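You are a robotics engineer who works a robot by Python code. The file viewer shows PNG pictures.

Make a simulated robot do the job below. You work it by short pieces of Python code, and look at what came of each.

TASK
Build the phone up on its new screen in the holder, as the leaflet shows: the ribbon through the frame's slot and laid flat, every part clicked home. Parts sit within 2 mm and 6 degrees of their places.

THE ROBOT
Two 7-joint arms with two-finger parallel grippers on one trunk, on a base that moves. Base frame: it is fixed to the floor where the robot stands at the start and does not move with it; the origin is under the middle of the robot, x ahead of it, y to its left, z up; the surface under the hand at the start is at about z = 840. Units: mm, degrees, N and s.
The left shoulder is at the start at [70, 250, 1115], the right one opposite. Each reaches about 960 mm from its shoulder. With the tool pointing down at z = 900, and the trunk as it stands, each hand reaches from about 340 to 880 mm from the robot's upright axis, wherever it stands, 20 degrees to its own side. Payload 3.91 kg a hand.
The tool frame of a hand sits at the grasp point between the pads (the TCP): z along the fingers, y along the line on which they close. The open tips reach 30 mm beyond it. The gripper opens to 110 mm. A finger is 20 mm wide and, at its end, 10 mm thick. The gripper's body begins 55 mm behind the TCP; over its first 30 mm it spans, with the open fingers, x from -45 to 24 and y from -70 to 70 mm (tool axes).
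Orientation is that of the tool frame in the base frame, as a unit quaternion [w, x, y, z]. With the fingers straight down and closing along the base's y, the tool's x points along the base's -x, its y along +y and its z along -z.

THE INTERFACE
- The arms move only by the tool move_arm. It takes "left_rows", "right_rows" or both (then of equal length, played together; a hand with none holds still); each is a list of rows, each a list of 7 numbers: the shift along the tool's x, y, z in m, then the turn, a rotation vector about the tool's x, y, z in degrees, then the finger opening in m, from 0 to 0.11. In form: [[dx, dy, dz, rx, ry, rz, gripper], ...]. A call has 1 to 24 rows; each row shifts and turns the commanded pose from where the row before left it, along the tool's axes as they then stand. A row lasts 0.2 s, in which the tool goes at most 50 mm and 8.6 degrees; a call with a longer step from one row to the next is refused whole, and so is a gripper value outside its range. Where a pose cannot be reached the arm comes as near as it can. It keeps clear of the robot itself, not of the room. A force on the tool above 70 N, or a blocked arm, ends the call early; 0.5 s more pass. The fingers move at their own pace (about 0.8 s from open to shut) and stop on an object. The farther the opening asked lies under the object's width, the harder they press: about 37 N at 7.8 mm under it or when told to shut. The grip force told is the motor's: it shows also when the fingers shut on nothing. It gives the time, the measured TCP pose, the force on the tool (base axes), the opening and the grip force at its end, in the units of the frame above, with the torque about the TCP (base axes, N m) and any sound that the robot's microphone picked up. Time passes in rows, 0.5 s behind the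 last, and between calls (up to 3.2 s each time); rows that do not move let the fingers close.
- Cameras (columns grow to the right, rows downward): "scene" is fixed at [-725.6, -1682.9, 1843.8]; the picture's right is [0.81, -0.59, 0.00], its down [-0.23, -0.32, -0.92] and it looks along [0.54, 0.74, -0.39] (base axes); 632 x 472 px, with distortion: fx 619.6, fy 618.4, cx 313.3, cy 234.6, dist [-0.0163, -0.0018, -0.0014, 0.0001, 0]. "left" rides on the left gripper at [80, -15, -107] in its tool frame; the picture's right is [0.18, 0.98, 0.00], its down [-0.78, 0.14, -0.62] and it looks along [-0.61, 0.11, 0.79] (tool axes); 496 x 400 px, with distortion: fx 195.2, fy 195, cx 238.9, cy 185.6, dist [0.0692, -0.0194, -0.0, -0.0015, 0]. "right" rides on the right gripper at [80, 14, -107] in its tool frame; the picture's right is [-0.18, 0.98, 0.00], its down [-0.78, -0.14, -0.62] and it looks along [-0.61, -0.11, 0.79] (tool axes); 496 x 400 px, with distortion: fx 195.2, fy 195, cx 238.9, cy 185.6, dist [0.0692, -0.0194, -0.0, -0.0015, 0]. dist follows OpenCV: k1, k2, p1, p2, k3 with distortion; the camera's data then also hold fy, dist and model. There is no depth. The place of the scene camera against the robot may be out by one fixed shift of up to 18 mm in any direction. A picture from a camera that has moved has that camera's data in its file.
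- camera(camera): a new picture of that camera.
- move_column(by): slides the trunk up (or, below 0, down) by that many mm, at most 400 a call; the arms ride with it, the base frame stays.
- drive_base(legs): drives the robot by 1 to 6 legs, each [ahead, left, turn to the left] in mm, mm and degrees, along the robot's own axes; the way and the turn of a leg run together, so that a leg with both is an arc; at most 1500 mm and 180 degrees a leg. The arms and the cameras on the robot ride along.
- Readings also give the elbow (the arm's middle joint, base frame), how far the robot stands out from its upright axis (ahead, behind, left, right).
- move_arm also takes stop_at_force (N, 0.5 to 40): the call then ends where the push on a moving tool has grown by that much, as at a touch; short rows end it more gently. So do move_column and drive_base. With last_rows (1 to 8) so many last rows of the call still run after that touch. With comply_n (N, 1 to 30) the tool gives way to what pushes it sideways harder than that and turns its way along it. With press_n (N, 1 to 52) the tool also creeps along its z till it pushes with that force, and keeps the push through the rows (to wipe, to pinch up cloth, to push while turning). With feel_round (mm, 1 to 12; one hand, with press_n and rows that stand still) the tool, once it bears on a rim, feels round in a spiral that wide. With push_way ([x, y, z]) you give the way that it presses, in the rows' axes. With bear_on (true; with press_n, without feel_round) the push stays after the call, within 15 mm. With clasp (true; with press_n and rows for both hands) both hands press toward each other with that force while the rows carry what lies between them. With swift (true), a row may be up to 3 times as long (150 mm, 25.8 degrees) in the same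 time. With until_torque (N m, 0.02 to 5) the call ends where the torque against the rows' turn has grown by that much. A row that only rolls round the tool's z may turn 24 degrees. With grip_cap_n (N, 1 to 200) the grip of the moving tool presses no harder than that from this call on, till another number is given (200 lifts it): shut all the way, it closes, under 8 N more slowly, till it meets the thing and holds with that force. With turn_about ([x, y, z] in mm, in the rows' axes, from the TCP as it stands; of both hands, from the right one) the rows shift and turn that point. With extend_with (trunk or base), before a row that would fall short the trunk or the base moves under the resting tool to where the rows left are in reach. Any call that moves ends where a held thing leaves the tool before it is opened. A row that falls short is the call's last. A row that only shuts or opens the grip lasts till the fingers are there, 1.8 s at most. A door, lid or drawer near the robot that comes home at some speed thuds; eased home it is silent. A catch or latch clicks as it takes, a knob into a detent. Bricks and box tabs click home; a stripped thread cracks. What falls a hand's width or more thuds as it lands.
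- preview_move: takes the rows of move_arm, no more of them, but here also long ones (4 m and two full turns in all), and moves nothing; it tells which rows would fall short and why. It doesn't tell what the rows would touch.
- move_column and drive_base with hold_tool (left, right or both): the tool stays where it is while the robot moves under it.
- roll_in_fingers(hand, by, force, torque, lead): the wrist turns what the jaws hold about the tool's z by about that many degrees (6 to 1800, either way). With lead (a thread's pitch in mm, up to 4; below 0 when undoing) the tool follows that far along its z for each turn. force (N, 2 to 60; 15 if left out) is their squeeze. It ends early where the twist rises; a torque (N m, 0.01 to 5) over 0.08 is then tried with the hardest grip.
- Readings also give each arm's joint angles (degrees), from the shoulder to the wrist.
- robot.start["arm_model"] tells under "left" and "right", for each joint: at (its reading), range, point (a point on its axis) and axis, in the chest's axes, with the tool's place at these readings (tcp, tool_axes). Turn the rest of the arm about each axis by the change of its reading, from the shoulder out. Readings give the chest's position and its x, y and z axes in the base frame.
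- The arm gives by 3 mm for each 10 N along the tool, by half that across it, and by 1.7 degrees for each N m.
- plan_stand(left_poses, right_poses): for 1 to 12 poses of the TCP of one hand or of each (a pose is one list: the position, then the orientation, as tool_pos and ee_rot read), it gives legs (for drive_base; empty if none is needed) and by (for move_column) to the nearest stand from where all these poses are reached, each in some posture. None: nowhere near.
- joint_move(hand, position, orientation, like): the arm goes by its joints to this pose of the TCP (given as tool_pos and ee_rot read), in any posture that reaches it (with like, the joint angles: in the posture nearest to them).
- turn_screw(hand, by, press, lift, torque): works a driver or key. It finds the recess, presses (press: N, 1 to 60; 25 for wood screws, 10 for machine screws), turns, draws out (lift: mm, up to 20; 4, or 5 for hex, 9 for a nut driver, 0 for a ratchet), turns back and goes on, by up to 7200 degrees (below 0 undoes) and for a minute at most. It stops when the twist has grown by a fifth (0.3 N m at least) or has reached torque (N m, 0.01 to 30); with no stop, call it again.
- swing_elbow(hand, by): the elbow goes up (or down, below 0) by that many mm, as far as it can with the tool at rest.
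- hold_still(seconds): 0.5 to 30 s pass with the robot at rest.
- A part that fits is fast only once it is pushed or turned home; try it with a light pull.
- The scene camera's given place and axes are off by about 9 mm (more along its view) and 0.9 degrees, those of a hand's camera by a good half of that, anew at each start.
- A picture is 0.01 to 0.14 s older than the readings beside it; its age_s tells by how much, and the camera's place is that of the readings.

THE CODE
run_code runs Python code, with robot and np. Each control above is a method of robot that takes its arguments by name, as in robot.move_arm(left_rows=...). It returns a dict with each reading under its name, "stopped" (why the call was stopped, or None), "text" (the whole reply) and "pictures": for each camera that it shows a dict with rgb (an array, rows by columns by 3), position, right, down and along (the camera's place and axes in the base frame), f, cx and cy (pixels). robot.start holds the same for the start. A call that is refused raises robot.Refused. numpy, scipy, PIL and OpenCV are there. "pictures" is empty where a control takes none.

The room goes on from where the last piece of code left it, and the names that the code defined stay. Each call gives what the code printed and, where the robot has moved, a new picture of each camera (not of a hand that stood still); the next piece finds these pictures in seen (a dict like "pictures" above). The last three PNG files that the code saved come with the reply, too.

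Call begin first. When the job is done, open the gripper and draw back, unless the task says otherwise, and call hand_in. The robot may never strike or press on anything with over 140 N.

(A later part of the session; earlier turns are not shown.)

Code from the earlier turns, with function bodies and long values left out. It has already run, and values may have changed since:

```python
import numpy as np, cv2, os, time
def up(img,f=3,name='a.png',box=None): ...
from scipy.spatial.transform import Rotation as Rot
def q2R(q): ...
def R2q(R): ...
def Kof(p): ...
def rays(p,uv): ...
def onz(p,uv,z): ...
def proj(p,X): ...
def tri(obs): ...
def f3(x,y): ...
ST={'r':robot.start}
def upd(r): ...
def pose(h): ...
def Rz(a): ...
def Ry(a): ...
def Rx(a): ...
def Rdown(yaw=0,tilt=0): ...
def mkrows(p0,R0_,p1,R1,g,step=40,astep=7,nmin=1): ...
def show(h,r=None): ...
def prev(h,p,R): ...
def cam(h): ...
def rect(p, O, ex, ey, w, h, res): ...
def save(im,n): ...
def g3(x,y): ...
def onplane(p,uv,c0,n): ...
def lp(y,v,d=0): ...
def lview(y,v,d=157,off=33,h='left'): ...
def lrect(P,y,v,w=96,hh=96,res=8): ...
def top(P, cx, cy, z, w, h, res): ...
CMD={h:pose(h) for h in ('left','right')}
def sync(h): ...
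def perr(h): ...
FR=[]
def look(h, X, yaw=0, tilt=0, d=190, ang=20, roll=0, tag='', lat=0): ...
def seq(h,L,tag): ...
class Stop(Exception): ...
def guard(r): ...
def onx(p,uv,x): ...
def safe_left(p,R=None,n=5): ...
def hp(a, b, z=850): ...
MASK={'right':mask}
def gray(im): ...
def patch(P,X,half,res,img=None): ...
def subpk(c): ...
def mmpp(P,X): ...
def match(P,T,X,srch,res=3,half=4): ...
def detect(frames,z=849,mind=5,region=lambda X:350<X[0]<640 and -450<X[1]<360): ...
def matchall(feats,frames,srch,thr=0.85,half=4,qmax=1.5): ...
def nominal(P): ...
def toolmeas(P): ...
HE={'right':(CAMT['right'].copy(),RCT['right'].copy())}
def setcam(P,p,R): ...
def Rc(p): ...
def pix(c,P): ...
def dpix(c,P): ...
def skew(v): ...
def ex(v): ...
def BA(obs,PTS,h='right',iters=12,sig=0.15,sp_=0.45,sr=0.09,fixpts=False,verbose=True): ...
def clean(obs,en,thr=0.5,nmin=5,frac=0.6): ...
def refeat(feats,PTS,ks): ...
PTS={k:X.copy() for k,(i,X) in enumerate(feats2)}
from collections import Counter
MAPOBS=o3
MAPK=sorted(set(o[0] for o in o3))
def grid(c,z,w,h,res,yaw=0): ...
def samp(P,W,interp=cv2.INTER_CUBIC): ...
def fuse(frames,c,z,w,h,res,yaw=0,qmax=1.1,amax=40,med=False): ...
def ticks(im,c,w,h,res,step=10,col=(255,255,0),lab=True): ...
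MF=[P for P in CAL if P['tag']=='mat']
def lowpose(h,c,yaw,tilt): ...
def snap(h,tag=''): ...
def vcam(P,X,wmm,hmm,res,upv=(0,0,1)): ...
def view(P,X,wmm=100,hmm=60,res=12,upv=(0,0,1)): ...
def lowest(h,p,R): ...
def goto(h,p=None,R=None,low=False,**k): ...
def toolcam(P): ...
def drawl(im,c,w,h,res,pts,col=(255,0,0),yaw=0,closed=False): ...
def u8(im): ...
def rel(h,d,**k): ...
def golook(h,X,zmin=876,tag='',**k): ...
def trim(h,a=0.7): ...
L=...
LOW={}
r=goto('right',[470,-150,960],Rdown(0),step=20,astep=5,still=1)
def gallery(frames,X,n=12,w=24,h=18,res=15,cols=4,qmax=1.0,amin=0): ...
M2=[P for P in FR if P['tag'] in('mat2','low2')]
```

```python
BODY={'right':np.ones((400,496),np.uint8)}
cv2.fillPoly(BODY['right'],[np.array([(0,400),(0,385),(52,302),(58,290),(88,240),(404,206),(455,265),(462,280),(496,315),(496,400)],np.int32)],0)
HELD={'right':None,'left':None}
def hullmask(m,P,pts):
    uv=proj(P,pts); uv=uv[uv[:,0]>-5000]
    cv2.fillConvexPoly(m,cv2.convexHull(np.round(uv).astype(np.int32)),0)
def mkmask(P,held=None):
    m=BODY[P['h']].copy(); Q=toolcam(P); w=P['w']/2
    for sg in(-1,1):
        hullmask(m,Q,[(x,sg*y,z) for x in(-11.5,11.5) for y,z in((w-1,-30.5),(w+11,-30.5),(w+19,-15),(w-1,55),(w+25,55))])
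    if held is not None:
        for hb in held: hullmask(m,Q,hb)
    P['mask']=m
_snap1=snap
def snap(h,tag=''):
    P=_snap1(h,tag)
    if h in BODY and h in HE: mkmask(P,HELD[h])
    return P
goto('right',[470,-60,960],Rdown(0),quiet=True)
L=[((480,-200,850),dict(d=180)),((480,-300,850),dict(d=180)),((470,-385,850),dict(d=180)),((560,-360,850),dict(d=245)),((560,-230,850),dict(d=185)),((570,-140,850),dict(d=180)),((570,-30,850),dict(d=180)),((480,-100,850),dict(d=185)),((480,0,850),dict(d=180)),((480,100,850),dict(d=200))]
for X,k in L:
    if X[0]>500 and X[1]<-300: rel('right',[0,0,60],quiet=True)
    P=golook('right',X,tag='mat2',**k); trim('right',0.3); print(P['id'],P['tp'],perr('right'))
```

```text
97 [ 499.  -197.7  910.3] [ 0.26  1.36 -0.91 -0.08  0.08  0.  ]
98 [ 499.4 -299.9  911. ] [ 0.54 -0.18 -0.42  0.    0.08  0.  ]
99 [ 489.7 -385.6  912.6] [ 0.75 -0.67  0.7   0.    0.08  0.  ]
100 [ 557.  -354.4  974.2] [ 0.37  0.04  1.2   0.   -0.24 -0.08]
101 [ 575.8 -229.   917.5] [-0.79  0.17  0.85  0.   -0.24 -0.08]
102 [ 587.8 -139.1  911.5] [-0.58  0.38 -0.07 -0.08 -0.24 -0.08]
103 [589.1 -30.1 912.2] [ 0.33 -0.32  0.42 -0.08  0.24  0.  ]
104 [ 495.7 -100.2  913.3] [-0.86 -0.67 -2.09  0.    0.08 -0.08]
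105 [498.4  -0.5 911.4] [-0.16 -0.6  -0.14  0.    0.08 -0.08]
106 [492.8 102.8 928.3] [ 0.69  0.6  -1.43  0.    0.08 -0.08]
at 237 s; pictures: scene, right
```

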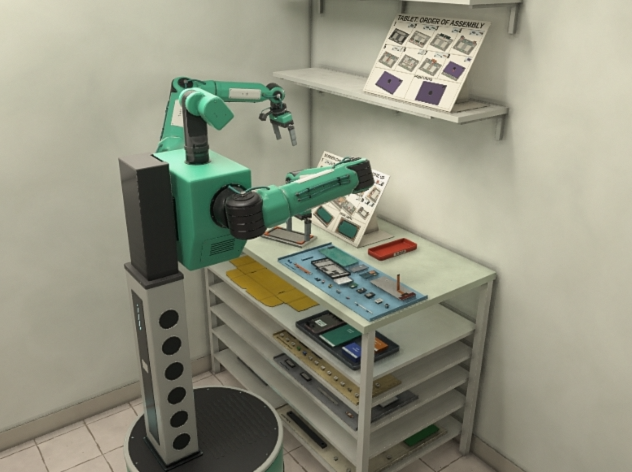

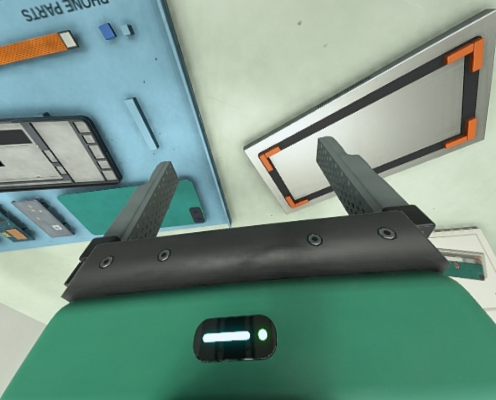

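```python
L=[(hp(0,-70),dict(yaw=22,d=175)),(hp(0,0),dict(yaw=22,d=175)),(hp(0,70),dict(yaw=22,d=175)),(hp(-20,60),dict(yaw=22,d=150,tilt=35,ang=12)),(hp(-20,-60),dict(yaw=22,d=150,tilt=35,ang=12)),(hp(0,-60),dict(yaw=-20,d=185)),(hp(0,-70),dict(yaw=-68,d=175)),(hp(0,0),dict(yaw=-68,d=175)),(hp(0,70),dict(yaw=-68,d=175))]
for X,k in L:
    P=golook('right',X,tag='hold2',zmin=880,**k); trim('right',0.3); print(P['id'],P['tp'],perr('right'))
HF=[P for P in FR if P['tag'] in('hold','hold2')]
save(np.vstack([gallery(HF,hp(a,b,853),4,w=48,h=36,res=7.5,amin=25) for a,b in [(-37,83),(-37,-83),(37,83),(37,-83)]]),'a.png')
```

```text
107 [562.1 163.  910.6] [ 0.   -0.47  0.42 -0.11  0.14  0.18]
108 [536.8 227.4 910.3] [ 0.65 -0.82  0.21  0.    0.   -0.15]
   >> right hand out of reach, approached as far as the arm can: row 2 (row 2: joint 2 at its end (1 is at the shoulder); short by 8.0 mm and 0.0 degrees)
perr [ 2.45 -5.08 -0.7  -0.2  -0.16  0.37]
Traceback (most recent call last):
  File "code40", line 4, in <module>
    P=golook('right',X,tag='hold2',zmin=880,**k); trim('right',0.3); print(P['id'],P['tp'],perr('right'))
  File "code36", line 9, in golook
    goto(h,p,R,quiet=True,still=1)
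    ~~~~^^^^^^^^^^^^^^^^^^^^^^^^^^
  File "code30", line 16, in goto
    r=_goto1(h,p,R,**k)
  File "code21", line 7, in goto
    print('perr',e); sync(h); raise Stop('not reached')
                              ^^^^^^^^^^^^^^^^^^^^^^^^^
Stop: not reached
at 240 s; pictures: scene, right
```

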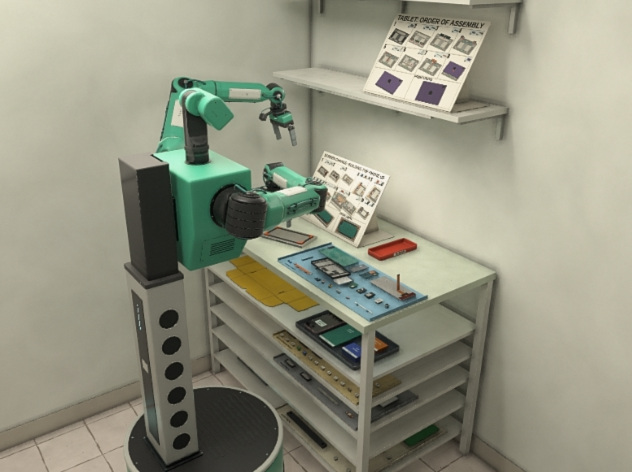

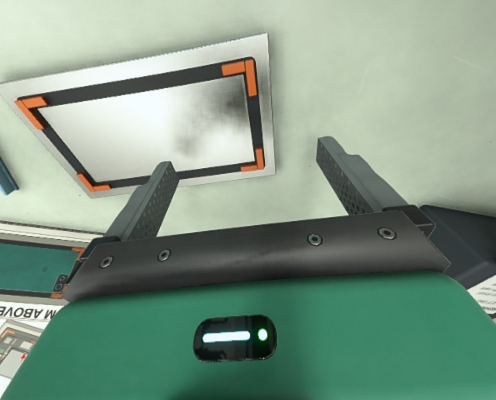

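```python
goto('right',[520,200,960],Rdown(10),quiet=True)
goto('right',[500,-60,1000],Rdown(0),quiet=True)
for k in range(3):
    r=upd(robot.drive_base(legs=[[-14,0,5]],hold_tool='left'))
    print(r['stopped'],r['robot x, y, heading'],r['left_elbow'],r['left_tool_pos'],r['stands out'])
    if r['stopped'] or r['left_elbow'][1]>570: break
sync('left');sync('right'); show('right')
```

```text
None [-13.4, -0.7, 4.9] [260.9, 519.7, 1393.0] [679.6, 471.1, 1180.4] [763.0, 290.0, 579.0, 494.0]
None [-27.8, -0.2, 9.9] [258.5, 499.8, 1374.5] [679.7, 470.9, 1180.5] [811.0, 290.0, 530.0, 494.0]
None [-41.1, -2.3, 14.3] [263.3, 503.4, 1302.6] [681.3, 472.7, 1181.1] [846.0, 290.0, 493.0, 495.0]
right p [459.1  56.7 998. ] ypr [13.78  0.01 -0.11] F [0.1, -0.1, 0.3] w 109.9 gf 0.1 stop None
at 248 s; pictures: scene, right
```

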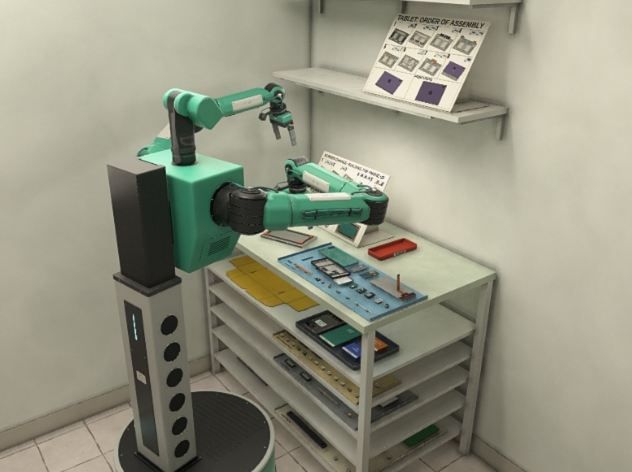

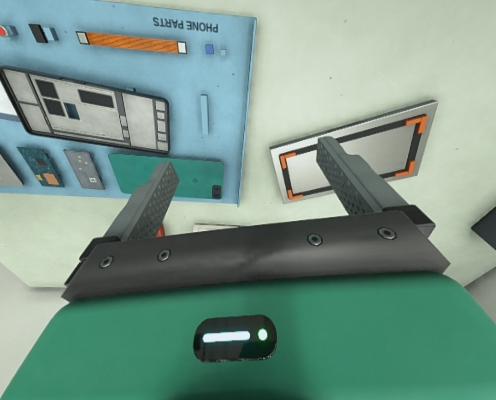

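```python
def guard(r):
    if r['left_elbow'][1]>575: print('WARN left elbow',r['left_elbow'])
NEW0=len(FR)
goto('right',[470,0,960],Rdown(0),quiet=True); trim('right',.5)
L=[((480,-50,850),dict(d=185)),((500,60,850),dict(d=200)),(hp(0,-70),dict(yaw=22,d=175)),(hp(0,0),dict(yaw=22,d=175)),(hp(0,70),dict(yaw=22,d=175)),(hp(-20,60),dict(yaw=22,d=150,tilt=35,ang=12)),(hp(-20,-60),dict(yaw=22,d=150,tilt=35,ang=12)),(hp(0,-60),dict(yaw=-20,d=185)),(hp(0,70),dict(yaw=-68,d=175)),(hp(0,0),dict(yaw=-68,d=175)),(hp(0,-70),dict(yaw=-68,d=175)),((500,40,850),dict(yaw=-80,d=200))]
for X,k in L:
    P=golook('right',X,tag='hold2',zmin=880,**k); trim('right',0.3); print(P['id'],P['tp'],perr('right'),P['j'])
HF=[P for P in FR if P['tag'] in('hold','hold2')]
save(np.vstack([gallery(HF,hp(a,b,853),4,w=48,h=36,res=7.5,amin=25) for a,b in [(-37,83),(-37,-83),(37,83),(37,-83)]]),'a.png')
```

```text
109 [497.7 -49.9 916.8] [ 0.54 -0.46  0.36  0.    0.    0.08] [74.5, 44.4, -84.7, 114.8, -102.6, 89.6, -96.1]
110 [513.7  62.3 931.6] [1.32 0.25 0.88 0.   0.   0.08] [76.8, 28.1, -84.1, 102.6, -101.7, 92.0, -92.3]
111 [562.7 163.2 911.5] [ 0.42 -0.33  1.05 -0.11  0.14  0.01] [78.1, 12.6, -86.4, 79.9, -101.7, 88.9, -120.9]
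112 [535.3 228.6 910.9] [-0.4   0.02  0.63  0.16  0.03 -0.07] [78.3, 3.7, -87.0, 73.5, -102.0, 88.6, -118.2]
113 [511.8 292.9 910.3] [ 1.5  -0.41  0.21  0.    0.   -0.15] [78.6, -5.9, -87.5, 64.6, -102.0, 88.2, -117.4]
114 [492.2 274.1 910.8] [-0.57  0.19  0.34 -0.09 -0.09 -0.03] [80.3, 1.6, -98.9, 92.2, -136.0, 79.8, -89.6]
115 [537.3 164.  908.3] [-0.47  1.01 -1.41 -0.03 -0.15  0.06] [81.9, 18.3, -100.6, 104.0, -136.8, 75.3, -92.2]
116 [555.5 160.7 917.1] [-0.1   0.29  0.57  0.    0.    0.05] [77.7, 13.3, -85.4, 81.9, -102.4, 89.8, -77.8]
117 [498.7 266.8 910.8] [ 0.24 -0.16  0.56  0.13 -0.09 -0.17] [75.4, -1.7, -84.0, 72.6, -106.2, 91.3, -24.4]
118 [525.7 201.2 910.8] [ 0.79 -0.65  0.56  0.13 -0.09  0.01] [74.7, 7.6, -82.9, 80.5, -106.1, 92.0, -26.3]
119 [550.4 139.1 909.8] [-0.28  1.31 -0.14  0.13 -0.09  0.01] [74.6, 16.4, -82.5, 86.0, -105.3, 91.6, -29.5]
120 [504.5  27.1 930.5] [ 0.37 -1.12  0.11  0.04  0.17 -0.02] [72.8, 32.7, -80.2, 107.4, -103.7, 94.3, -13.0]
at 266 s; pictures: scene, right, a.png
```

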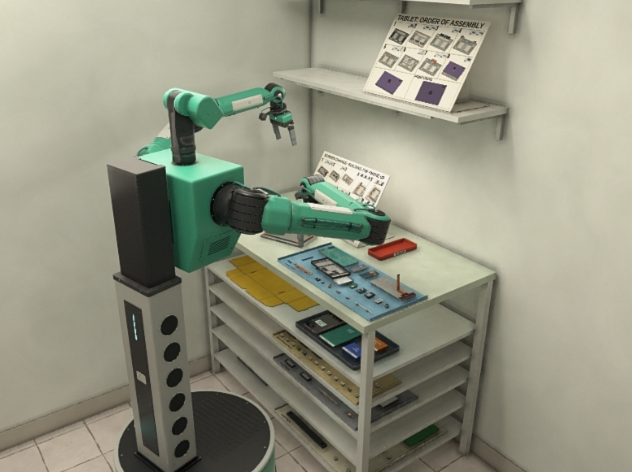

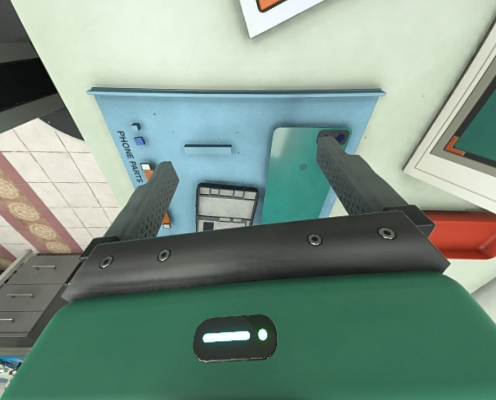

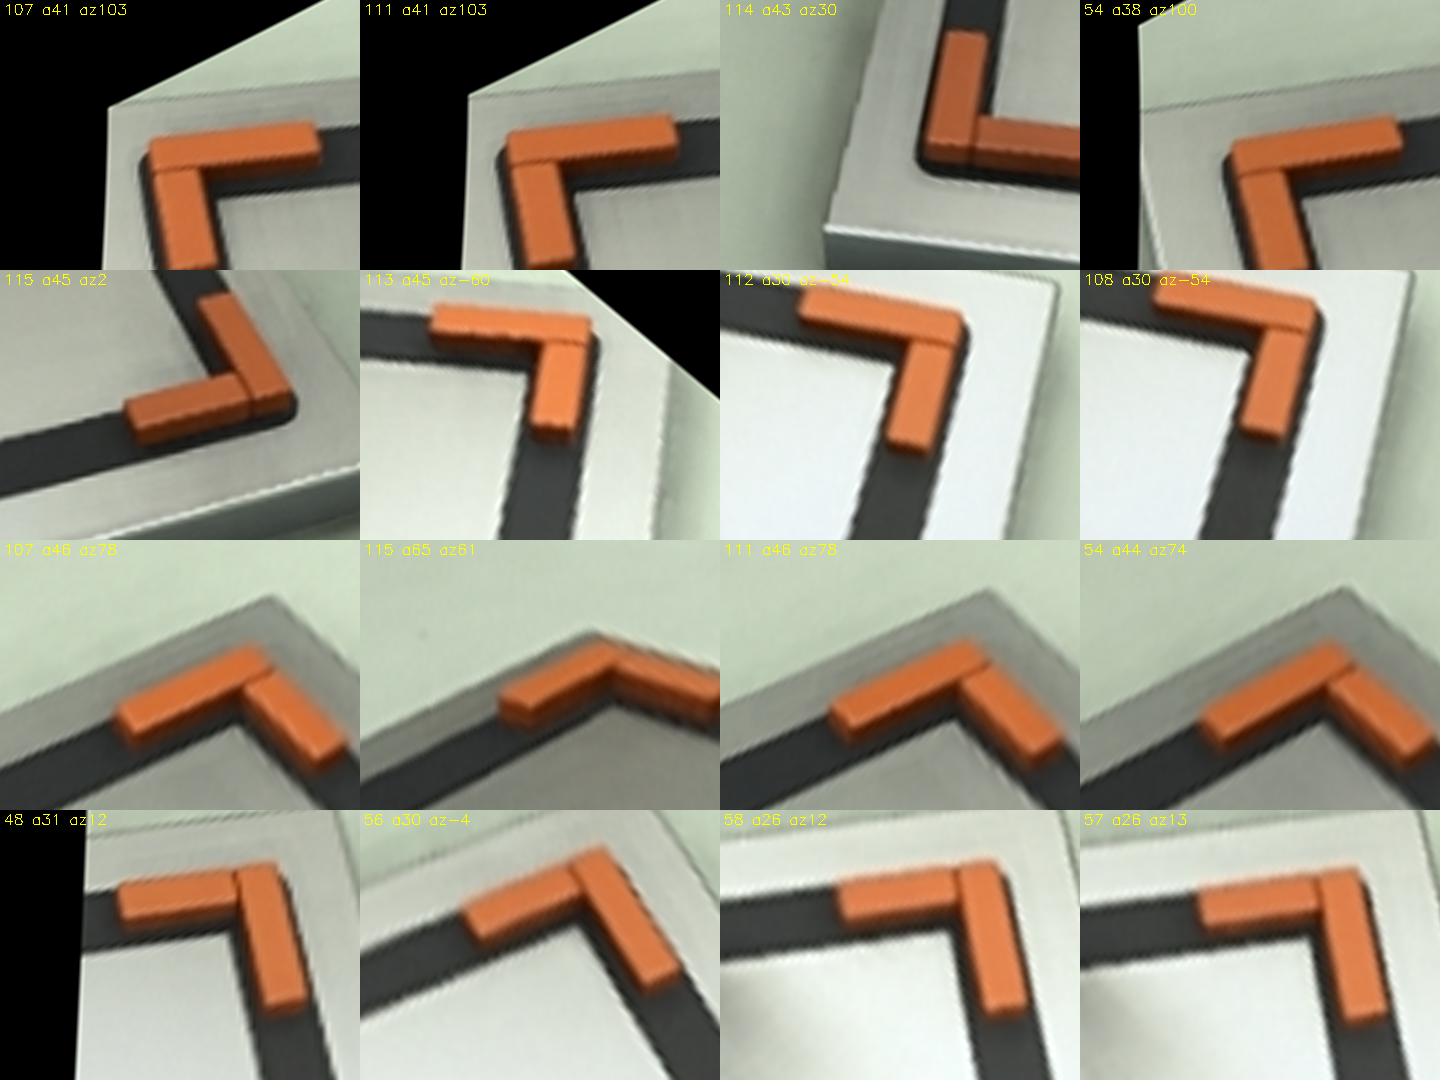

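```python
t=time.time()
G2=[P for P in FR if P['tag'] in('mat2','low2','hold2')]
HOLD1=[P for P in FR if P['tag']=='hold' and P['id'] not in(48,59,60)]
for P in HOLD1:
    mkmask(P); W=onz(P,np.stack(np.meshgrid(np.arange(496),np.arange(400)),-1).reshape(-1,2)[:, :],845).reshape(400,496,3)
    P['mask']=P['mask']*(W[...,1]>75).astype(np.uint8)
def detect(frames,z=849,mind=5,region=lambda X:340<X[0]<660 and -450<X[1]<400,thr=1.0,qmax=1.1,span=110):
    cand=[]
    for P in frames:
        c=onz(P,[(239,90)],z)[0]; I,m=patch(P,c,span,3); m=cv2.erode(m,np.ones((29,29),np.uint8))
        e=cv2.cornerMinEigenVal(cv2.GaussianBlur(I,(0,0),1.5),9,3)*m
        mx=(e==cv2.dilate(e,np.ones((15,15),np.uint8)))&(e>thr)
        for j,i in zip(*np.nonzero(mx)):
            X=c+np.array([-(j-span*3)/3,-(i-span*3)/3,0]); q=mmpp(P,X)
            if q<qmax and region(X): cand.append((q,P['id'],X))
    cand.sort(key=lambda t:t[0]); out=[]; A=np.zeros((0,3))
    for q,i,X in cand:
        if len(A)==0 or np.linalg.norm(A-X,axis=1).min()>mind: out.append((i,X)); A=np.vstack([A,X])
    return out
fe=detect([P for P in G2 if P['tR'][2,2]<-0.95],z=851,thr=0.7); print(len(fe),time.time()-t)
ALL=G2+HOLD1
ob=matchall(fe,ALL,5,0.88,half=4,qmax=1.4); PT={k:X.copy() for k,(i,X) in enumerate(fe)}
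HE0=HE['right']
en=BA(ob,PT,iters=8); o2=clean(ob,en,0.8,4,0.6); print(len(o2),time.time()-t)
ks=set(o[0] for o in o2); fe2=[(fe[k][0],PT[k].copy()) for k in sorted(ks) if 837<PT[k][2]<868]; print(len(fe2))
```

```text
1707 5.527799606323242
med err 1.0705616160865181 in 0.4017346053772767 HE [  78.39   10.25 -105.46] [ 0.09  0.01 -0.46] sd [0.12 0.11 0.32 0.02 0.03 0.02]
1292 48.85153269767761
218
at 266 s; pictures: none, as the robot has not moved
```

```python
t=time.time()
ob2=matchall(fe2,ALL,2,0.88,half=4,qmax=1.4); PT={k:X.copy() for k,(i,X) in enumerate(fe2)}
en=BA(ob2,PT,iters=8); o3=clean(ob2,en,0.45,4)
# joint fit with the first calibration set
off=10000; PT.update({off+k:PTS[k] for k in MAPK})
oj=o3+[(off+k,f,uv) for k,f,uv in MAPOBS if f<48]
en3=BA(oj,PT,iters=8); print(len(o3),time.time()-t)
cnt=Counter(o[1] for o in o3)
for P in ALL: print(P['id'],cnt[P['id']],P['p']-P['pm'],end=' | ')
MAP={}
for k,f,uv in o3: MAP.setdefault(k,dict(X=PT[k],fs={}))['fs'][f]=uv
HF=[P for P in ALL if P['tag'] in('hold','hold2')]
c=(517,221); im=u8(fuse(HF,c,851,220,130,7,yaw=22,amax=35))
for k,m in MAP.items():
    q=(m['X'][:2]-c)@Rz(22)[:2,:2]; u=int((110-q[1])*7);v=int((65-q[0])*7)
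    if abs(u)<2000 and abs(v)<2000: cv2.circle(im,(u,v),2,(255,0,0),-1); cv2.putText(im,'%.1f'%(m['X'][2]-840),(u+2,v-2),0,0.45,(255,0,255),1)
save(im,'a.png')
```

```text
med err 0.13988292687562937 in 0.8723549488054607 HE [  78.35   10.36 -103.98] [ 0.12 -0.01 -0.45] sd [0.13 0.11 0.46 0.02 0.03 0.02]
med err 0.09651331872468777 in 0.9972253052164262 HE [  78.44   10.34 -103.87] [ 0.1   0.   -0.44] sd [0.09 0.08 0.34 0.02 0.02 0.02]
1165 8.002174615859985
79 24 [-0.23 -0.33 -0.16] | 80 33 [-0.05 -0.75 -0.39] | 81 31 [ 0.47  0.36 -0.79] | 82 40 [-0.34 -0.41 -0.42] | 83 47 [0.69 0.56 0.11] | 84 48 [-0.28  0.75  0.22] | 85 29 [-1.17 -0.17 -0.43] | 86 23 [ 0.26 -0.06 -0.1 ] | 87 41 [-0.69  0.49 -0.4 ] | 88 46 [ 0.08 -0.02  0.42] | 89 28 [-0.   -0.73 -0.09] | 90 23 [ 0.43  0.48 -0.91] | 91 27 [1.01 0.41 0.57] | 92 30 [-0.2   0.98 -0.19] | 93 32 [-0.38 -0.25 -0.18] | 94 22 [ 0.2   0.2  -0.41] | 95 0 [-0.63  0.72 -0.07] | 96 6 [0.15 0.06 1.16] | 97 68 [ 0.5  -1.31  0.02] | 98 53 [-0.13 -0.34  0.67] | 99 26 [-0.1   0.2  -0.54] | 100 27 [-1.03 -0.31  0.23] | 101 34 [ 0.04 -0.23 -0.19] | 102 34 [ 0.18 -0.1   0.16] | 103 34 [-0.09 -0.14 -0.28] | 104 57 [0.87 0.42 0.4 ] | 105 51 [ 0.18 -0.    0.4 ] | 106 29 [-0.65 -0.48  0.38] | 107 12 [0.12 0.2  0.1 ] | 108 5 [-0.77  0.72 -0.53] | 109 62 [0.06 0.22 0.6 ] | 110 35 [-0.07  0.13 -0.08] | 111 12 [ 0.44 -0.21 -0.78] | 112 6 [0.29 0.23 0.45] | 113 6 [0.1  0.01 0.34] | 114 0 [-0.44 -0.3   0.14] | 115 1 [-0.1  -0.8  -0.14] | 116 13 [0.15 0.3  0.18] | 117 3 [-0.1   0.11 -0.07] | 118 1 [0.1  0.37 0.03] | 119 3 [-0.24 -0.57  0.17] | 120 14 [-0.3   0.42  0.16] | 49 4 [ 0.29 -0.43  0.17] | 50 3 [ 0.48 -0.19  0.36] | 51 3 [ 0.15 -0.36  0.12] | 52 7 [-0.15 -0.37 -0.17] | 53 6 [ 0.29  0.19 -0.08] | 54 10 [ 0.    0.58 -0.25] | 55 1 [-0.42 -0.01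 -0.44] | 56 7 [-0.55  0.01  0.11] | 57 4 [1.06 0.37 0.68] | 58 4 [-0.52 -0.24 -0.17] |
at 266 s; pictures: a.png
```

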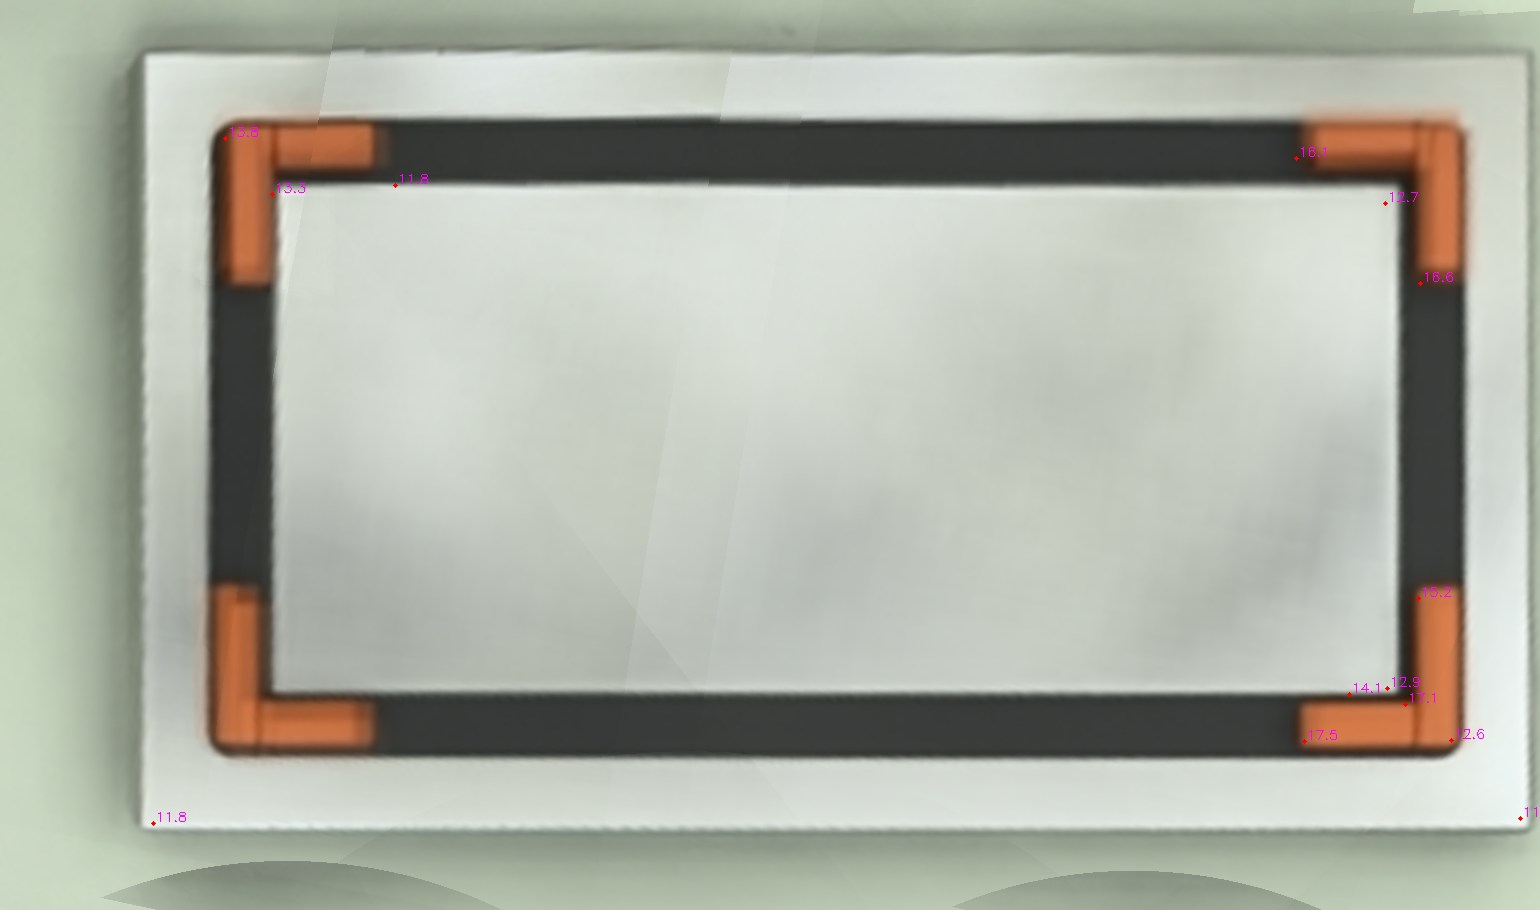

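```python
from scipy.optimize import least_squares
def rectwalls(a0,a1,b0,b1,z0,z1,pol=0,hole=False,mode='sil',gap=1.5,sides='all',ch=None,step=2.0):
    W=[]; sg=-1 if hole else 1
    for nm,p0,p1,n in (('a1',(a1,b0+gap),(a1,b1-gap),(1,0)),('a0',(a0,b0+gap),(a0,b1-gap),(-1,0)),('b1',(a0+gap,b1),(a1-gap,b1),(0,1)),('b0',(a0+gap,b0),(a1-gap,b0),(0,-1))):
        if sides=='all' or nm in sides: W.append(dict(p0=np.array(p0,float),p1=np.array(p1,float),n=sg*np.array(n,float),z0=z0,z1=z1,pol=pol,mode=mode,ch=ch,step=step))
    return W
def T4(x,y,z,yaw,rx=0,ry=0):
    T=np.eye(4); T[:3,:3]=Rz(yaw)@Ry(ry)@Rx(rx); T[:3,3]=(x,y,z); return T
def wallpts(walls,T,camp,lay=None):
    # returns sample points in the world; 'lay' freezes the sampling
    cl=(np.array(camp)-T[:3,3])@T[:3,:3]; new=lay is None; lay=[] if new else lay; Xs=[];Ts=[];Ns=[];Is=[]
    for i,w in enumerate(walls):
        if new:
            n=max(2,int(np.linalg.norm(w['p1']-w['p0'])/w['step'])+1); vis=(cl[:2]-w['p0'])@w['n']>0
            if (w['mode']=='back' and vis) or (w['mode']=='front' and not vis): n=0
            lay.append((n,vis and w['mode'] in('sil','front')))
        n,bot=lay[i]
        if n==0: continue
        t=np.linspace(0,1,n)[:,None]; d=w['p1']-w['p0']
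        Xs.append(np.c_[w['p0']+t*d,np.full(n,w['z0'] if bot else w['z1'])])
        if new: Ts.append(np.tile(np.r_[d/np.linalg.norm(d),0],(n,1))); Ns.append(np.tile(np.r_[w['n'],0],(n,1))); Is.append(np.full(n,i))
    X=np.vstack(Xs)@T[:3,:3].T+T[:3,3]
    if not new: return X
    return X,np.vstack(Ts)@T[:3,:3].T,np.vstack(Ns)@T[:3,:3].T,np.concatenate(Is),lay
def edgemeas(P,walls,T,srch=3,mins=6,mask=None):
    X,Tn,N,I,lay=wallpts(walls,T,P['position'])
    uv=proj(P,X); t=proj(P,X+Tn*.3)-uv; t/=np.linalg.norm(t,axis=1)[:,None]+1e-9; n=np.c_[-t[:,1],t[:,0]]
    n*=np.sign(((proj(P,X+N*.3)-uv)*n).sum(1))[:,None]
    s=np.arange(-srch-1,srch+1.01,.25); img=P['rgb'].astype(np.float32); pr=0
    for k in(-1,-.33,.33,1):
        g=(uv[:,None]+s[None,:,None]*n[:,None]+k*t[:,None]).astype(np.float32)
        pr=pr+cv2.remap(img,g[...,0],g[...,1],cv2.INTER_CUBIC,borderMode=cv2.BORDER_REPLICATE)/4
    mk=P['mask'] if mask is None else mask
    gm=(uv[:,None]+np.array([-2.,0,2])[None,:,None]*n[:,None]).astype(np.float32)
    ok=cv2.remap(mk,gm[...,0],gm[...,1],cv2.INTER_NEAREST,borderValue=0).min(1)>0
    G=(pr[:,4:]-pr[:,:-4]); sg=s[2:-2]
    ch=np.array([walls[i]['ch'] if walls[i]['ch'] is not None else (.33,.34,.33) for i in I]); pol=np.array([walls[i]['pol'] for i in I])
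    S=np.where(pol[:,None]==0,np.linalg.norm(G,axis=2)/1.73,(G*ch[:,None]).sum(2)*pol[:,None])
    j=np.argmax(S*(1-0.4*(sg/(srch+.5))**2),1); r=np.arange(len(j))
    for _ in range(3):
        j=np.clip(j,1,len(sg)-2); j=j+(S[r,j+1]>S[r,j])*1-((S[r,j-1]>S[r,j])&~(S[r,j+1]>S[r,j]))*1
    ok&=(j>1)&(j<len(sg)-2); j=np.clip(j,2,len(sg)-3)
    y0,y1,y2=S[r,j-2],S[r,j],S[r,j+2]; den=y0+y2-2*y1; ok&=(y1>mins)&(den<0)
    off=sg[j]+np.clip(0.5*(y0-y2)/np.where(den<0,den,-1),-1,1)*.5
    return dict(lay=lay,ok=ok,n=n,tg=uv+off[:,None]*n,off=off,X=X,I=I,s=y1)
def eres(P,walls,T,m): return ((proj(P,wallpts(walls,T,P['position'],m['lay']))-m['tg'])*m['n']).sum(1)[m['ok']]
def fitmodel(frames,fn,x0,sig,srch=(4,2,1.5),mins=6,verbose=True,masks=None):
    # fn(x)->(walls,T); sig = prior sd of each parameter (0 = fixed)
    x0=np.array(x0,float); sig=np.array(sig,float); fr=sig>0; x=x0.copy()
    for sr in srch:
        walls,T=fn(x); ms=[edgemeas(P,walls,T,sr,mins,None if masks is None else masks[i]) for i,P in enumerate(frames)]
        use=[(P,m) for P,m in zip(frames,ms) if m['ok'].sum()>2]
        def f(y):
            z=x.copy(); z[fr]=y; walls,T=fn(z)
            e=np.concatenate([eres(P,walls,T,m) for P,m in use]); c=max(0.3,sr/4)
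            return np.r_[np.sign(e)*c*np.sqrt(np.log1p((e/c)**2))/0.4,(y-x0[fr])/sig[fr]]
        o=least_squares(f,x[fr],method='lm',diff_step=None,x_scale=1.0,max_nfev=12*(fr.sum()+1)); x[fr]=o.x
    walls,T=fn(x); e=np.concatenate([eres(P,walls,T,m) for P,m in use])
    sd=np.zeros(len(x)); sd[fr]=np.sqrt(np.diag(np.linalg.inv(o.jac.T@o.jac)))
    if verbose: print('fit',np.round(x,2),'sd',np.round(sd,2),'n',len(e),'med',round(float(np.median(np.abs(e))),2))
    return x
OBJ={}   # name -> (walls,T) used for localisation
def featmatch(P,srch=2.5,nmax=60,keys=None):
    c=[]
    for k in (keys or MAP):
        m=MAP[k]; X=m['X']; uv=proj(P,X)[0]
        if not(6<uv[0]<490 and 6<uv[1]<290) or P['mask'][int(uv[1]),int(uv[0])]==0: continue
        q=mmpp(P,X)
        if q<1.4: c.append((q,k))
    out=[]
    for q,k in sorted(c)[:nmax*2]:
        m=MAP[k]; X=m['X']; d=X-P['position']; d/=np.linalg.norm(d)
        f=min((f for f in m['fs'] if f!=P['id']),key=lambda f:np.linalg.norm((X-FR[f]['position'])/np.linalg.norm(X-FR[f]['position'])-d)+0.3*mmpp(FR[f],X))
        T,_=patch(FR[f],onz(FR[f],[m['fs'][f]],X[2])[0],4,3); r=match(P,T,X,srch)
        if r and r[1]>0.85: out.append((X,proj(P,r[0])[0]))
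        if len(out)>=nmax: break
    return out
def loc(P,objs=None,feats=True,srch=(3,1.5),verbose=False,sp_=0.5,sr=0.09):
    fm=featmatch(P) if feats else []
    FX=np.array([a for a,b in fm]).reshape(-1,3); FU=np.array([b for a,b in fm]).reshape(-1,2)
    ob=[OBJ[k] for k in (OBJ if objs is None else objs)]; y=np.r_[P['p']-P['pm'],Rot.from_matrix(P['R']@P['Rm'].T).as_rotvec(degrees=True)]
    def ap(y): setcam(P,P['pm']+y[:3],ex(np.radians(y[3:]))@P['Rm'])
    for s_ in srch:
        ms=[edgemeas(P,w,T,s_) for w,T in ob]
        EX=np.vstack([m['X'][m['ok']] for m in ms]+[np.zeros((0,3))]); ET=np.vstack([m['tg'][m['ok']] for m in ms]+[np.zeros((0,2))]); EN=np.vstack([m['n'][m['ok']] for m in ms]+[np.zeros((0,2))])
        def res(y):
            ap(y); e=((proj(P,EX)-ET)*EN).sum(1) if len(EX) else np.zeros(0); g=(proj(P,FX)-FU).ravel() if len(FX) else np.zeros(0); return e,g
        def f(y):
            e,g=res(y); c=max(0.25,s_/6); rb=lambda e:np.sign(e)*c*np.sqrt(np.log1p((e/c)**2))
            return np.r_[rb(e)/0.5,rb(g)/0.15,y[:3]/sp_,y[3:]/sr]
        o=least_squares(f,y+1e-3,method='lm',max_nfev=150); y=o.x; e,g=res(y)
    C=np.linalg.inv(o.jac.T@o.jac); A=np.c_[np.eye(3),-skew(P['R'][:,2]*30)[0]*np.pi/180]; P['sd']=np.sqrt(np.diag(A@C@A.T))
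    P['q']=(len(e),round(float(np.median(np.abs(e))),2) if len(e) else 0,len(fm),round(float(np.median(np.abs(g))),2) if len(g) else 0)
    if verbose: print(P['id'],'d',y,'sd',P['sd'],P['q'])
    return P
for P in FR:
    if 'mask' not in P and P['h']=='right': mkmask(P)
def holderfn(x):
    X,Y,yaw,zb,hr,ia,ib,oa,ob_,ba,bb=x
    W=rectwalls(-ia,ia,-ib,ib,0,hr,pol=1,hole=True,gap=19,step=3)+rectwalls(-oa,oa,-ob_,ob_,0,hr,pol=1,gap=28,step=3)+rectwalls(-ba,ba,-bb,bb,-12,-0.2,pol=0,gap=3,mode='top',step=4)
    return W,T4(X,Y,zb,yaw)
q=Rz(22)@np.array([65-438/7,110-837/7,0])
xh=[517+q[0],221+q[1],22,852,1,36,80.5,45.5,89.5,55.5,99.5]
for it in range(3):
    xh=fitmodel(HF,holderfn,xh,[3,3,1,2,2,2,2,2,2,2,2],srch=(3,1.5) if it==0 else (1.5,))
    OBJ['holder']=holderfn(xh)
    for P in HF: loc(P,verbose=it==2)
```

```text
fit [522.07 213.2   21.95 852.46   1.1   36.15  80.36  45.19  89.59  55.13  98.84] sd [0.01 0.01 0.01 0.03 0.04 0.01 0.02 0.01 0.02 0.01 0.02] n 6545 med 0.23
fit [522.07 213.2   21.95 852.53   0.9   36.11  80.29  45.2   89.6   55.13  98.82] sd [0.01 0.01 0.01 0.02 0.03 0.01 0.02 0.01 0.02 0.01 0.02] n 6722 med 0.14
fit [522.07 213.19  21.95 852.54   0.87  36.1   80.27  45.19  89.59  55.12  98.82] sd [0.01 0.01 0.01 0.02 0.03 0.01 0.02 0.01 0.02 0.01 0.02] n 6717 med 0.14
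107 d [ 0.11  0.26 -0.14 -0.06 -0.05  0.12] sd [0.04 0.05 0.06] (301, 0.15, 16, 0.12)
108 d [-0.8   0.63 -0.84  0.03  0.01 -0.04] sd [0.06 0.09 0.08] (332, 0.18, 8, 0.11)
109 d [0.01 0.22 0.7  0.04 0.02 0.02] sd [0.05 0.04 0.05] (87, 0.46, 60, 0.1)
110 d [-0.03  0.27 -0.11 -0.15  0.1   0.04] sd [0.06 0.05 0.06] (228, 0.12, 52, 0.11)
111 d [ 0.42 -0.2  -1.09  0.01 -0.1   0.09] sd [0.04 0.05 0.06] (302, 0.14, 17, 0.08)
112 d [ 0.58  0.05 -0.06 -0.08 -0.04 -0.03] sd [0.06 0.09 0.08] (333, 0.15, 8, 0.1)
113 d [0.14 0.06 0.37 0.01 0.08 0.05] sd [0.06 0.06 0.13] (306, 0.16, 10, 0.14)
114 d [ 0.31  0.14 -0.58  0.05  0.08 -0.02] sd [0.13 0.09 0.14] (332, 0.13, 0, 0)
115 d [ 0.61  0.05  0.76  0.09 -0.03  0.14] sd [0.08 0.08 0.07] (323, 0.13, 4, 0.46)
116 d [-0.14  0.27  0.33 -0.04 -0.08  0.06] sd [0.06 0.07 0.1 ] (256, 0.11, 16, 0.1)
117 d [-0.12  0.19  0.19  0.   -0.01  0.08] sd [0.07 0.06 0.13] (262, 0.11, 4, 0.08)
118 d [-0.23  0.47 -0.43  0.06  0.04  0.04] sd [0.07 0.1  0.1 ] (311, 0.14, 1, 0.44)
119 d [-0.21 -0.64  0.19 -0.04  0.02  0.14] sd [0.07 0.09 0.13] (204, 0.14, 9, 0.13)
120 d [-0.31  0.46  0.26  0.   -0.08  0.09] sd [0.08 0.09 0.1 ] (17, 0.53, 16, 0.06)
49 d [ 0.14 -0.27  0.74 -0.06  0.02  0.1 ] sd [0.08 0.11 0.13] (225, 0.14, 8, 0.17)
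50 d [ 0.47 -0.18  0.44  0.04 -0.02 -0.03] sd [0.07 0.06 0.13] (289, 0.12, 4, 0.06)
51 d [ 0.16 -0.32 -0.08  0.07  0.01  0.03] sd [0.09 0.09 0.12] (331, 0.15, 3, 0.35)
52 d [-0.12 -0.43 -0.09  0.05  0.06 -0.06] sd [0.06 0.07 0.13] (306, 0.15, 9, 0.11)
53 d [ 0.16  0.32  0.11 -0.02 -0.07 -0.07] sd [0.06 0.09 0.07] (331, 0.15, 9, 0.11)
54 d [ 0.09  0.57 -0.6  -0.03 -0.07 -0.03] sd [0.05 0.07 0.11] (314, 0.15, 11, 0.12)
55 d [-0.36  0.13 -0.6   0.03 -0.05  0.01] sd [0.09 0.11 0.09] (342, 0.18, 3, 0.22)
56 d [-0.32  0.14  0.05 -0.03 -0.12 -0.36] sd [0.07 0.09 0.1 ] (339, 0.12, 8, 0.1)
57 d [ 0.92  0.58  0.93 -0.09 -0.12 -0.  ] sd [0.07 0.08 0.11] (322, 0.1, 8, 0.32)
58 d [-0.5  -0.1  -0.54 -0.1  -0.02  0.02] sd [0.07 0.07 0.1 ] (325, 0.1, 8, 0.29)
at 266 s; pictures: none, as the robot has not moved
```

```python
HT=T4(*xh[:2],xh[3],xh[2]); HY=xh[2]; HC=np.array([xh[0],xh[1],xh[3]])
def wall(p0,p1,n,z0,z1,pol=0,mode='sil',ch=None,step=1.5): return dict(p0=np.array(p0,float),p1=np.array(p1,float),n=np.array(n,float),z0=z0,z1=z1,pol=pol,mode=mode,ch=ch,step=step)
def brfn(x):
    ia,ib,h,ea,eb=x; W=[]; ch=(-.6,0,.6)
    for sa in(-1,1):
        for sb in(-1,1):
            W+=[wall((sa*ia,sb*(eb+2)),(sa*ia,sb*(ib-5)),(-sa,0),.9,h,1,ch=ch),wall((sa*(ea+2),sb*ib),(sa*(ia-5),sb*ib),(0,-sb),.9,h,1,ch=ch),
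                wall((sa*(ia+1.5),sb*eb),(sa*(ia+4.5),sb*eb),(0,-sb),.9,h,1,ch=ch),wall((sa*ea,sb*(ib+1.5)),(sa*ea,sb*(ib+4.5)),(-sa,0),.9,h,1,ch=ch)]
    return W,HT
xb=fitmodel(HF,brfn,[38,82.5,4.5,22,66],[2]*5)
def boxfn(pol=0,gap=1.5,step=1.5,ch=None,sides='all',mode='sil'):
    def fn(x):
        X,Y,z0,yaw,la,lb,h=x[:7]; rx,ry=(x[7:9] if len(x)>7 else (0,0))
        return rectwalls(-la/2,la/2,-lb/2,lb/2,0,h,pol=pol,gap=gap,step=step,ch=ch,sides=sides,mode=mode),T4(X,Y,z0,yaw,rx,ry)
    return fn
M2=[P for P in FR if P['tag'] in('mat2','low2')]+[FR[109],FR[110],FR[120]]
def near(frames,X,qmax=1.05):
    X=np.array(X,float); return [P for P in frames if 0<proj(P,X)[0][0]<496 and -20<proj(P,X)[0][1]<240 and mmpp(P,X)<qmax]
BL=(-.7,.1,.6)  # blueness
xs=fitmodel(near(M2,(565,-348,852),1.2),boxfn(1,9,2,BL),[565.5,-348.5,851.2,0,71,160,1.5],[3,3,1,2,3,3,1])
xs0=fitmodel(near(MF,(565,-348,852),1.2),boxfn(1,9,2,BL),[566.5,-348.5,851.2,-0.4,71,160,1.5],[3,3,1,2,3,3,1])
save(np.vstack([gallery(M2,(565,-385,880),4,w=90,h=90,res=4,amin=20,qmax=1.2),gallery(M2,(535,-415,853),4,w=45,h=45,res=8,amin=20,qmax=1.2),gallery(M2,(535,-280,853),4,w=45,h=45,res=8,amin=20,qmax=1.2)]),'a.png')
```

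```text
fit [38.11 82.72  5.08 22.31 66.73] sd [0.03 0.03 0.06 0.04 0.04] n 1117 med 0.5
fit [ 564.56 -348.7   852.17   -0.46   71.8   159.86    0.65] sd [0.04 0.07 0.13 0.04 0.09 0.14 0.18] n 386 med 0.1
fit [ 565.66 -348.5   851.17   -0.56   71.64  160.      1.52] sd [0.74 3.   0.97 0.06 0.93 3.   0.95] n 95 med 0.07
at 266 s; pictures: a.png
```

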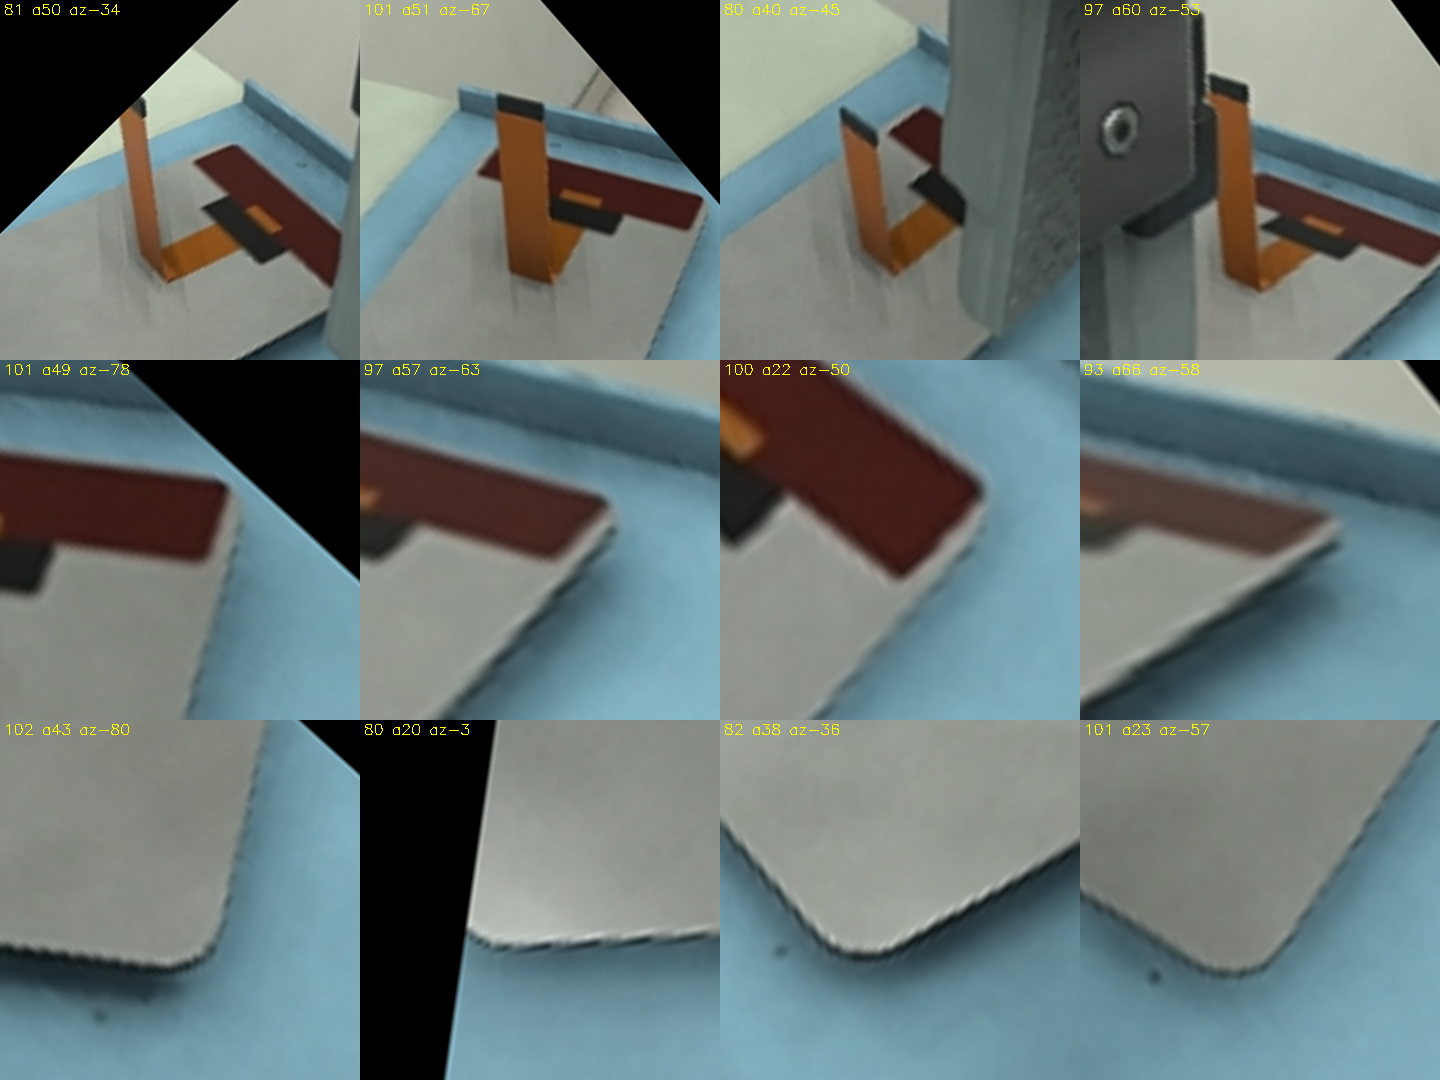

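```python
H='right'
def L(tag='',**k): return loc(snap(H,tag),**k)
def tip(P): return P['p']+P['R'][:,2]*30
def rv(A,B): return Rot.from_matrix(A@B.T).as_rotvec(degrees=True)
def servo(tp,R,tol=(.2,.2,.25),rt=0.12,n=6,low=True,verbose=True,lk={},gain=1.0,**kw):
    # tp: wanted place of the middle of the fingertips
    for i in range(n+1):
        P=L('servo',**lk); e=np.array(tp)-tip(P); w=rv(R,P['R']); el=e@Rz(np.degrees(np.arctan2(R[1,1],R[0,1]))-90)
        if verbose: print('  servo',i,el,w,P['q'],ST['r'][H+'_ft_force'])
        if (np.abs(el)<np.array(tol)).all() and np.abs(w).max()<rt or i==n: break
        if np.abs(e).max()>6 or np.abs(w).max()>3: raise Stop('servo error too large')
        p0,R0_=CMD[H]; R1=ex(np.radians(w)*gain)@R0_; p1=p0+R0_[:,2]*30+e*gain-R1[:,2]*30
        r=goto(H,p1,R1,low=low,quiet=True,still=1,**kw)
        if r['stopped']: print('  servo stopped',r['stopped']); return L('servo',**lk)
    return P
def tipgo(tp,R=None,**k):
    R=CMD[H][1] if R is None else R
    return goto(H,np.array(tp,float)-R[:,2]*30,R,**k)
def hq(a,b,z=0): return HT[:3,:3]@np.array([a,b,z])+HT[:3,3]
def hloc(X): return (np.array(X)-HT[:3,3])@HT[:3,:3]
tipgo(hq(0,0,70),Rdown(HY),g=0,quiet=True)
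tipgo(hq(0,0,8),low=True,step=15,still=1,quiet=True)
t=time.time()
for tg in [(0,0,6),(3,2,6),(0,0,4)]:
    P=servo(hq(*tg),Rdown(HY))
print(time.time()-t)
```

```text
servo 0 [ 0.62 -0.2  -0.87] [0.43 0.13 0.11] (285, 0.2, 13, 0.17) [-0.3, -0.1, 0.4]
  servo 1 [0.24 0.17 0.1 ] [-0.29 -0.07  0.01] (286, 0.15, 12, 0.15) [0.2, 0.3, -0.5]
  servo 2 [-0.54 -0.29 -0.63] [-0.29 -0.02  0.11] (287, 0.21, 13, 0.13) [-0.1, 0.2, 0.1]
  servo 3 [-0.17 -0.03 -0.16] [0.63 0.07 0.14] (286, 0.22, 13, 0.13) [-0.1, -1.2, -1.0]
  servo 4 [ 0.1  -0.12  0.46] [-0.13 -0.09 -0.43] (286, 0.2, 13, 0.19) [-0.5, -0.3, -0.2]
  servo 5 [-0.11 -0.24 -0.19] [-0.03 -0.07  0.01] (286, 0.19, 13, 0.2) [-0.4, -0.1, 0.5]
  servo 6 [-0.01 -0.43 -0.25] [-0.01 -0.12  0.05] (286, 0.17, 12, 0.14) [1.4, 0.6, 0.2]
  servo 0 [ 2.99  1.56 -0.25] [ 0.   -0.12  0.07] (286, 0.16, 12, 0.13) [1.4, 0.6, 0.2]
  servo 1 [0.26 0.25 0.04] [-0.04 -0.14  0.06] (287, 0.19, 12, 0.18) [-0.9, 0.3, -0.2]
  servo 2 [-0.06 -0.17  0.14] [-0.1   0.51  0.08] (289, 0.22, 12, 0.25) [0.8, 0.3, 0.4]
  servo 3 [ 0.31  0.16 -0.08] [ 0.02 -0.16  0.07] (287, 0.2, 12, 0.19) [-0.2, -0.2, -0.7]
  servo 4 [ 0.1  -0.13  0.14] [ 0.02 -0.21  0.06] (289, 0.2, 12, 0.23) [0.5, -0.4, -0.1]
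  servo 5 [-1.11  0.03  0.16] [-0.29  0.08 -0.42] (289, 0.2, 12, 0.18) [-0.7, -0.9, -0.9]
  servo 6 [-0.19  0.28  0.28] [0.12 0.42 0.06] (288, 0.22, 12, 0.2) [-1.0, -0.4, -0.6]
  servo 0 [-3.19 -1.72 -1.73] [0.12 0.41 0.06] (288, 0.22, 12, 0.2) [-1.0, -0.4, -0.6]
  servo 1 [0.92 0.08 0.01] [ 0.24 -0.3   0.03] (285, 0.22, 12, 0.19) [0.8, -1.1, 0.4]
  servo 2 [-0.16  0.23 -0.16] [-0.09 -0.09  0.01] (285, 0.16, 12, 0.24) [-0.3, 0.4, -0.1]
  servo 3 [-0.01 -0.13 -0.11] [-0.14 -0.1   0.01] (285, 0.17, 11, 0.13) [-0.3, -0.4, -0.5]
  servo 4 [-0.16 -0.24  0.03] [0.26 0.18 0.1 ] (285, 0.19, 12, 0.24) [0.1, -1.0, -0.6]
  servo 5 [ 0.29 -0.27  0.02] [-0.31  0.12  0.01] (285, 0.18, 10, 0.26) [-0.7, 0.6, 0.4]
  servo 6 [-0.69  0.57  0.1 ] [ 0.09 -0.16  0.04] (286, 0.18, 12, 0.19) [-0.1, 0.0, 0.8]
43.55291557312012
at 281 s; pictures: scene, right
```

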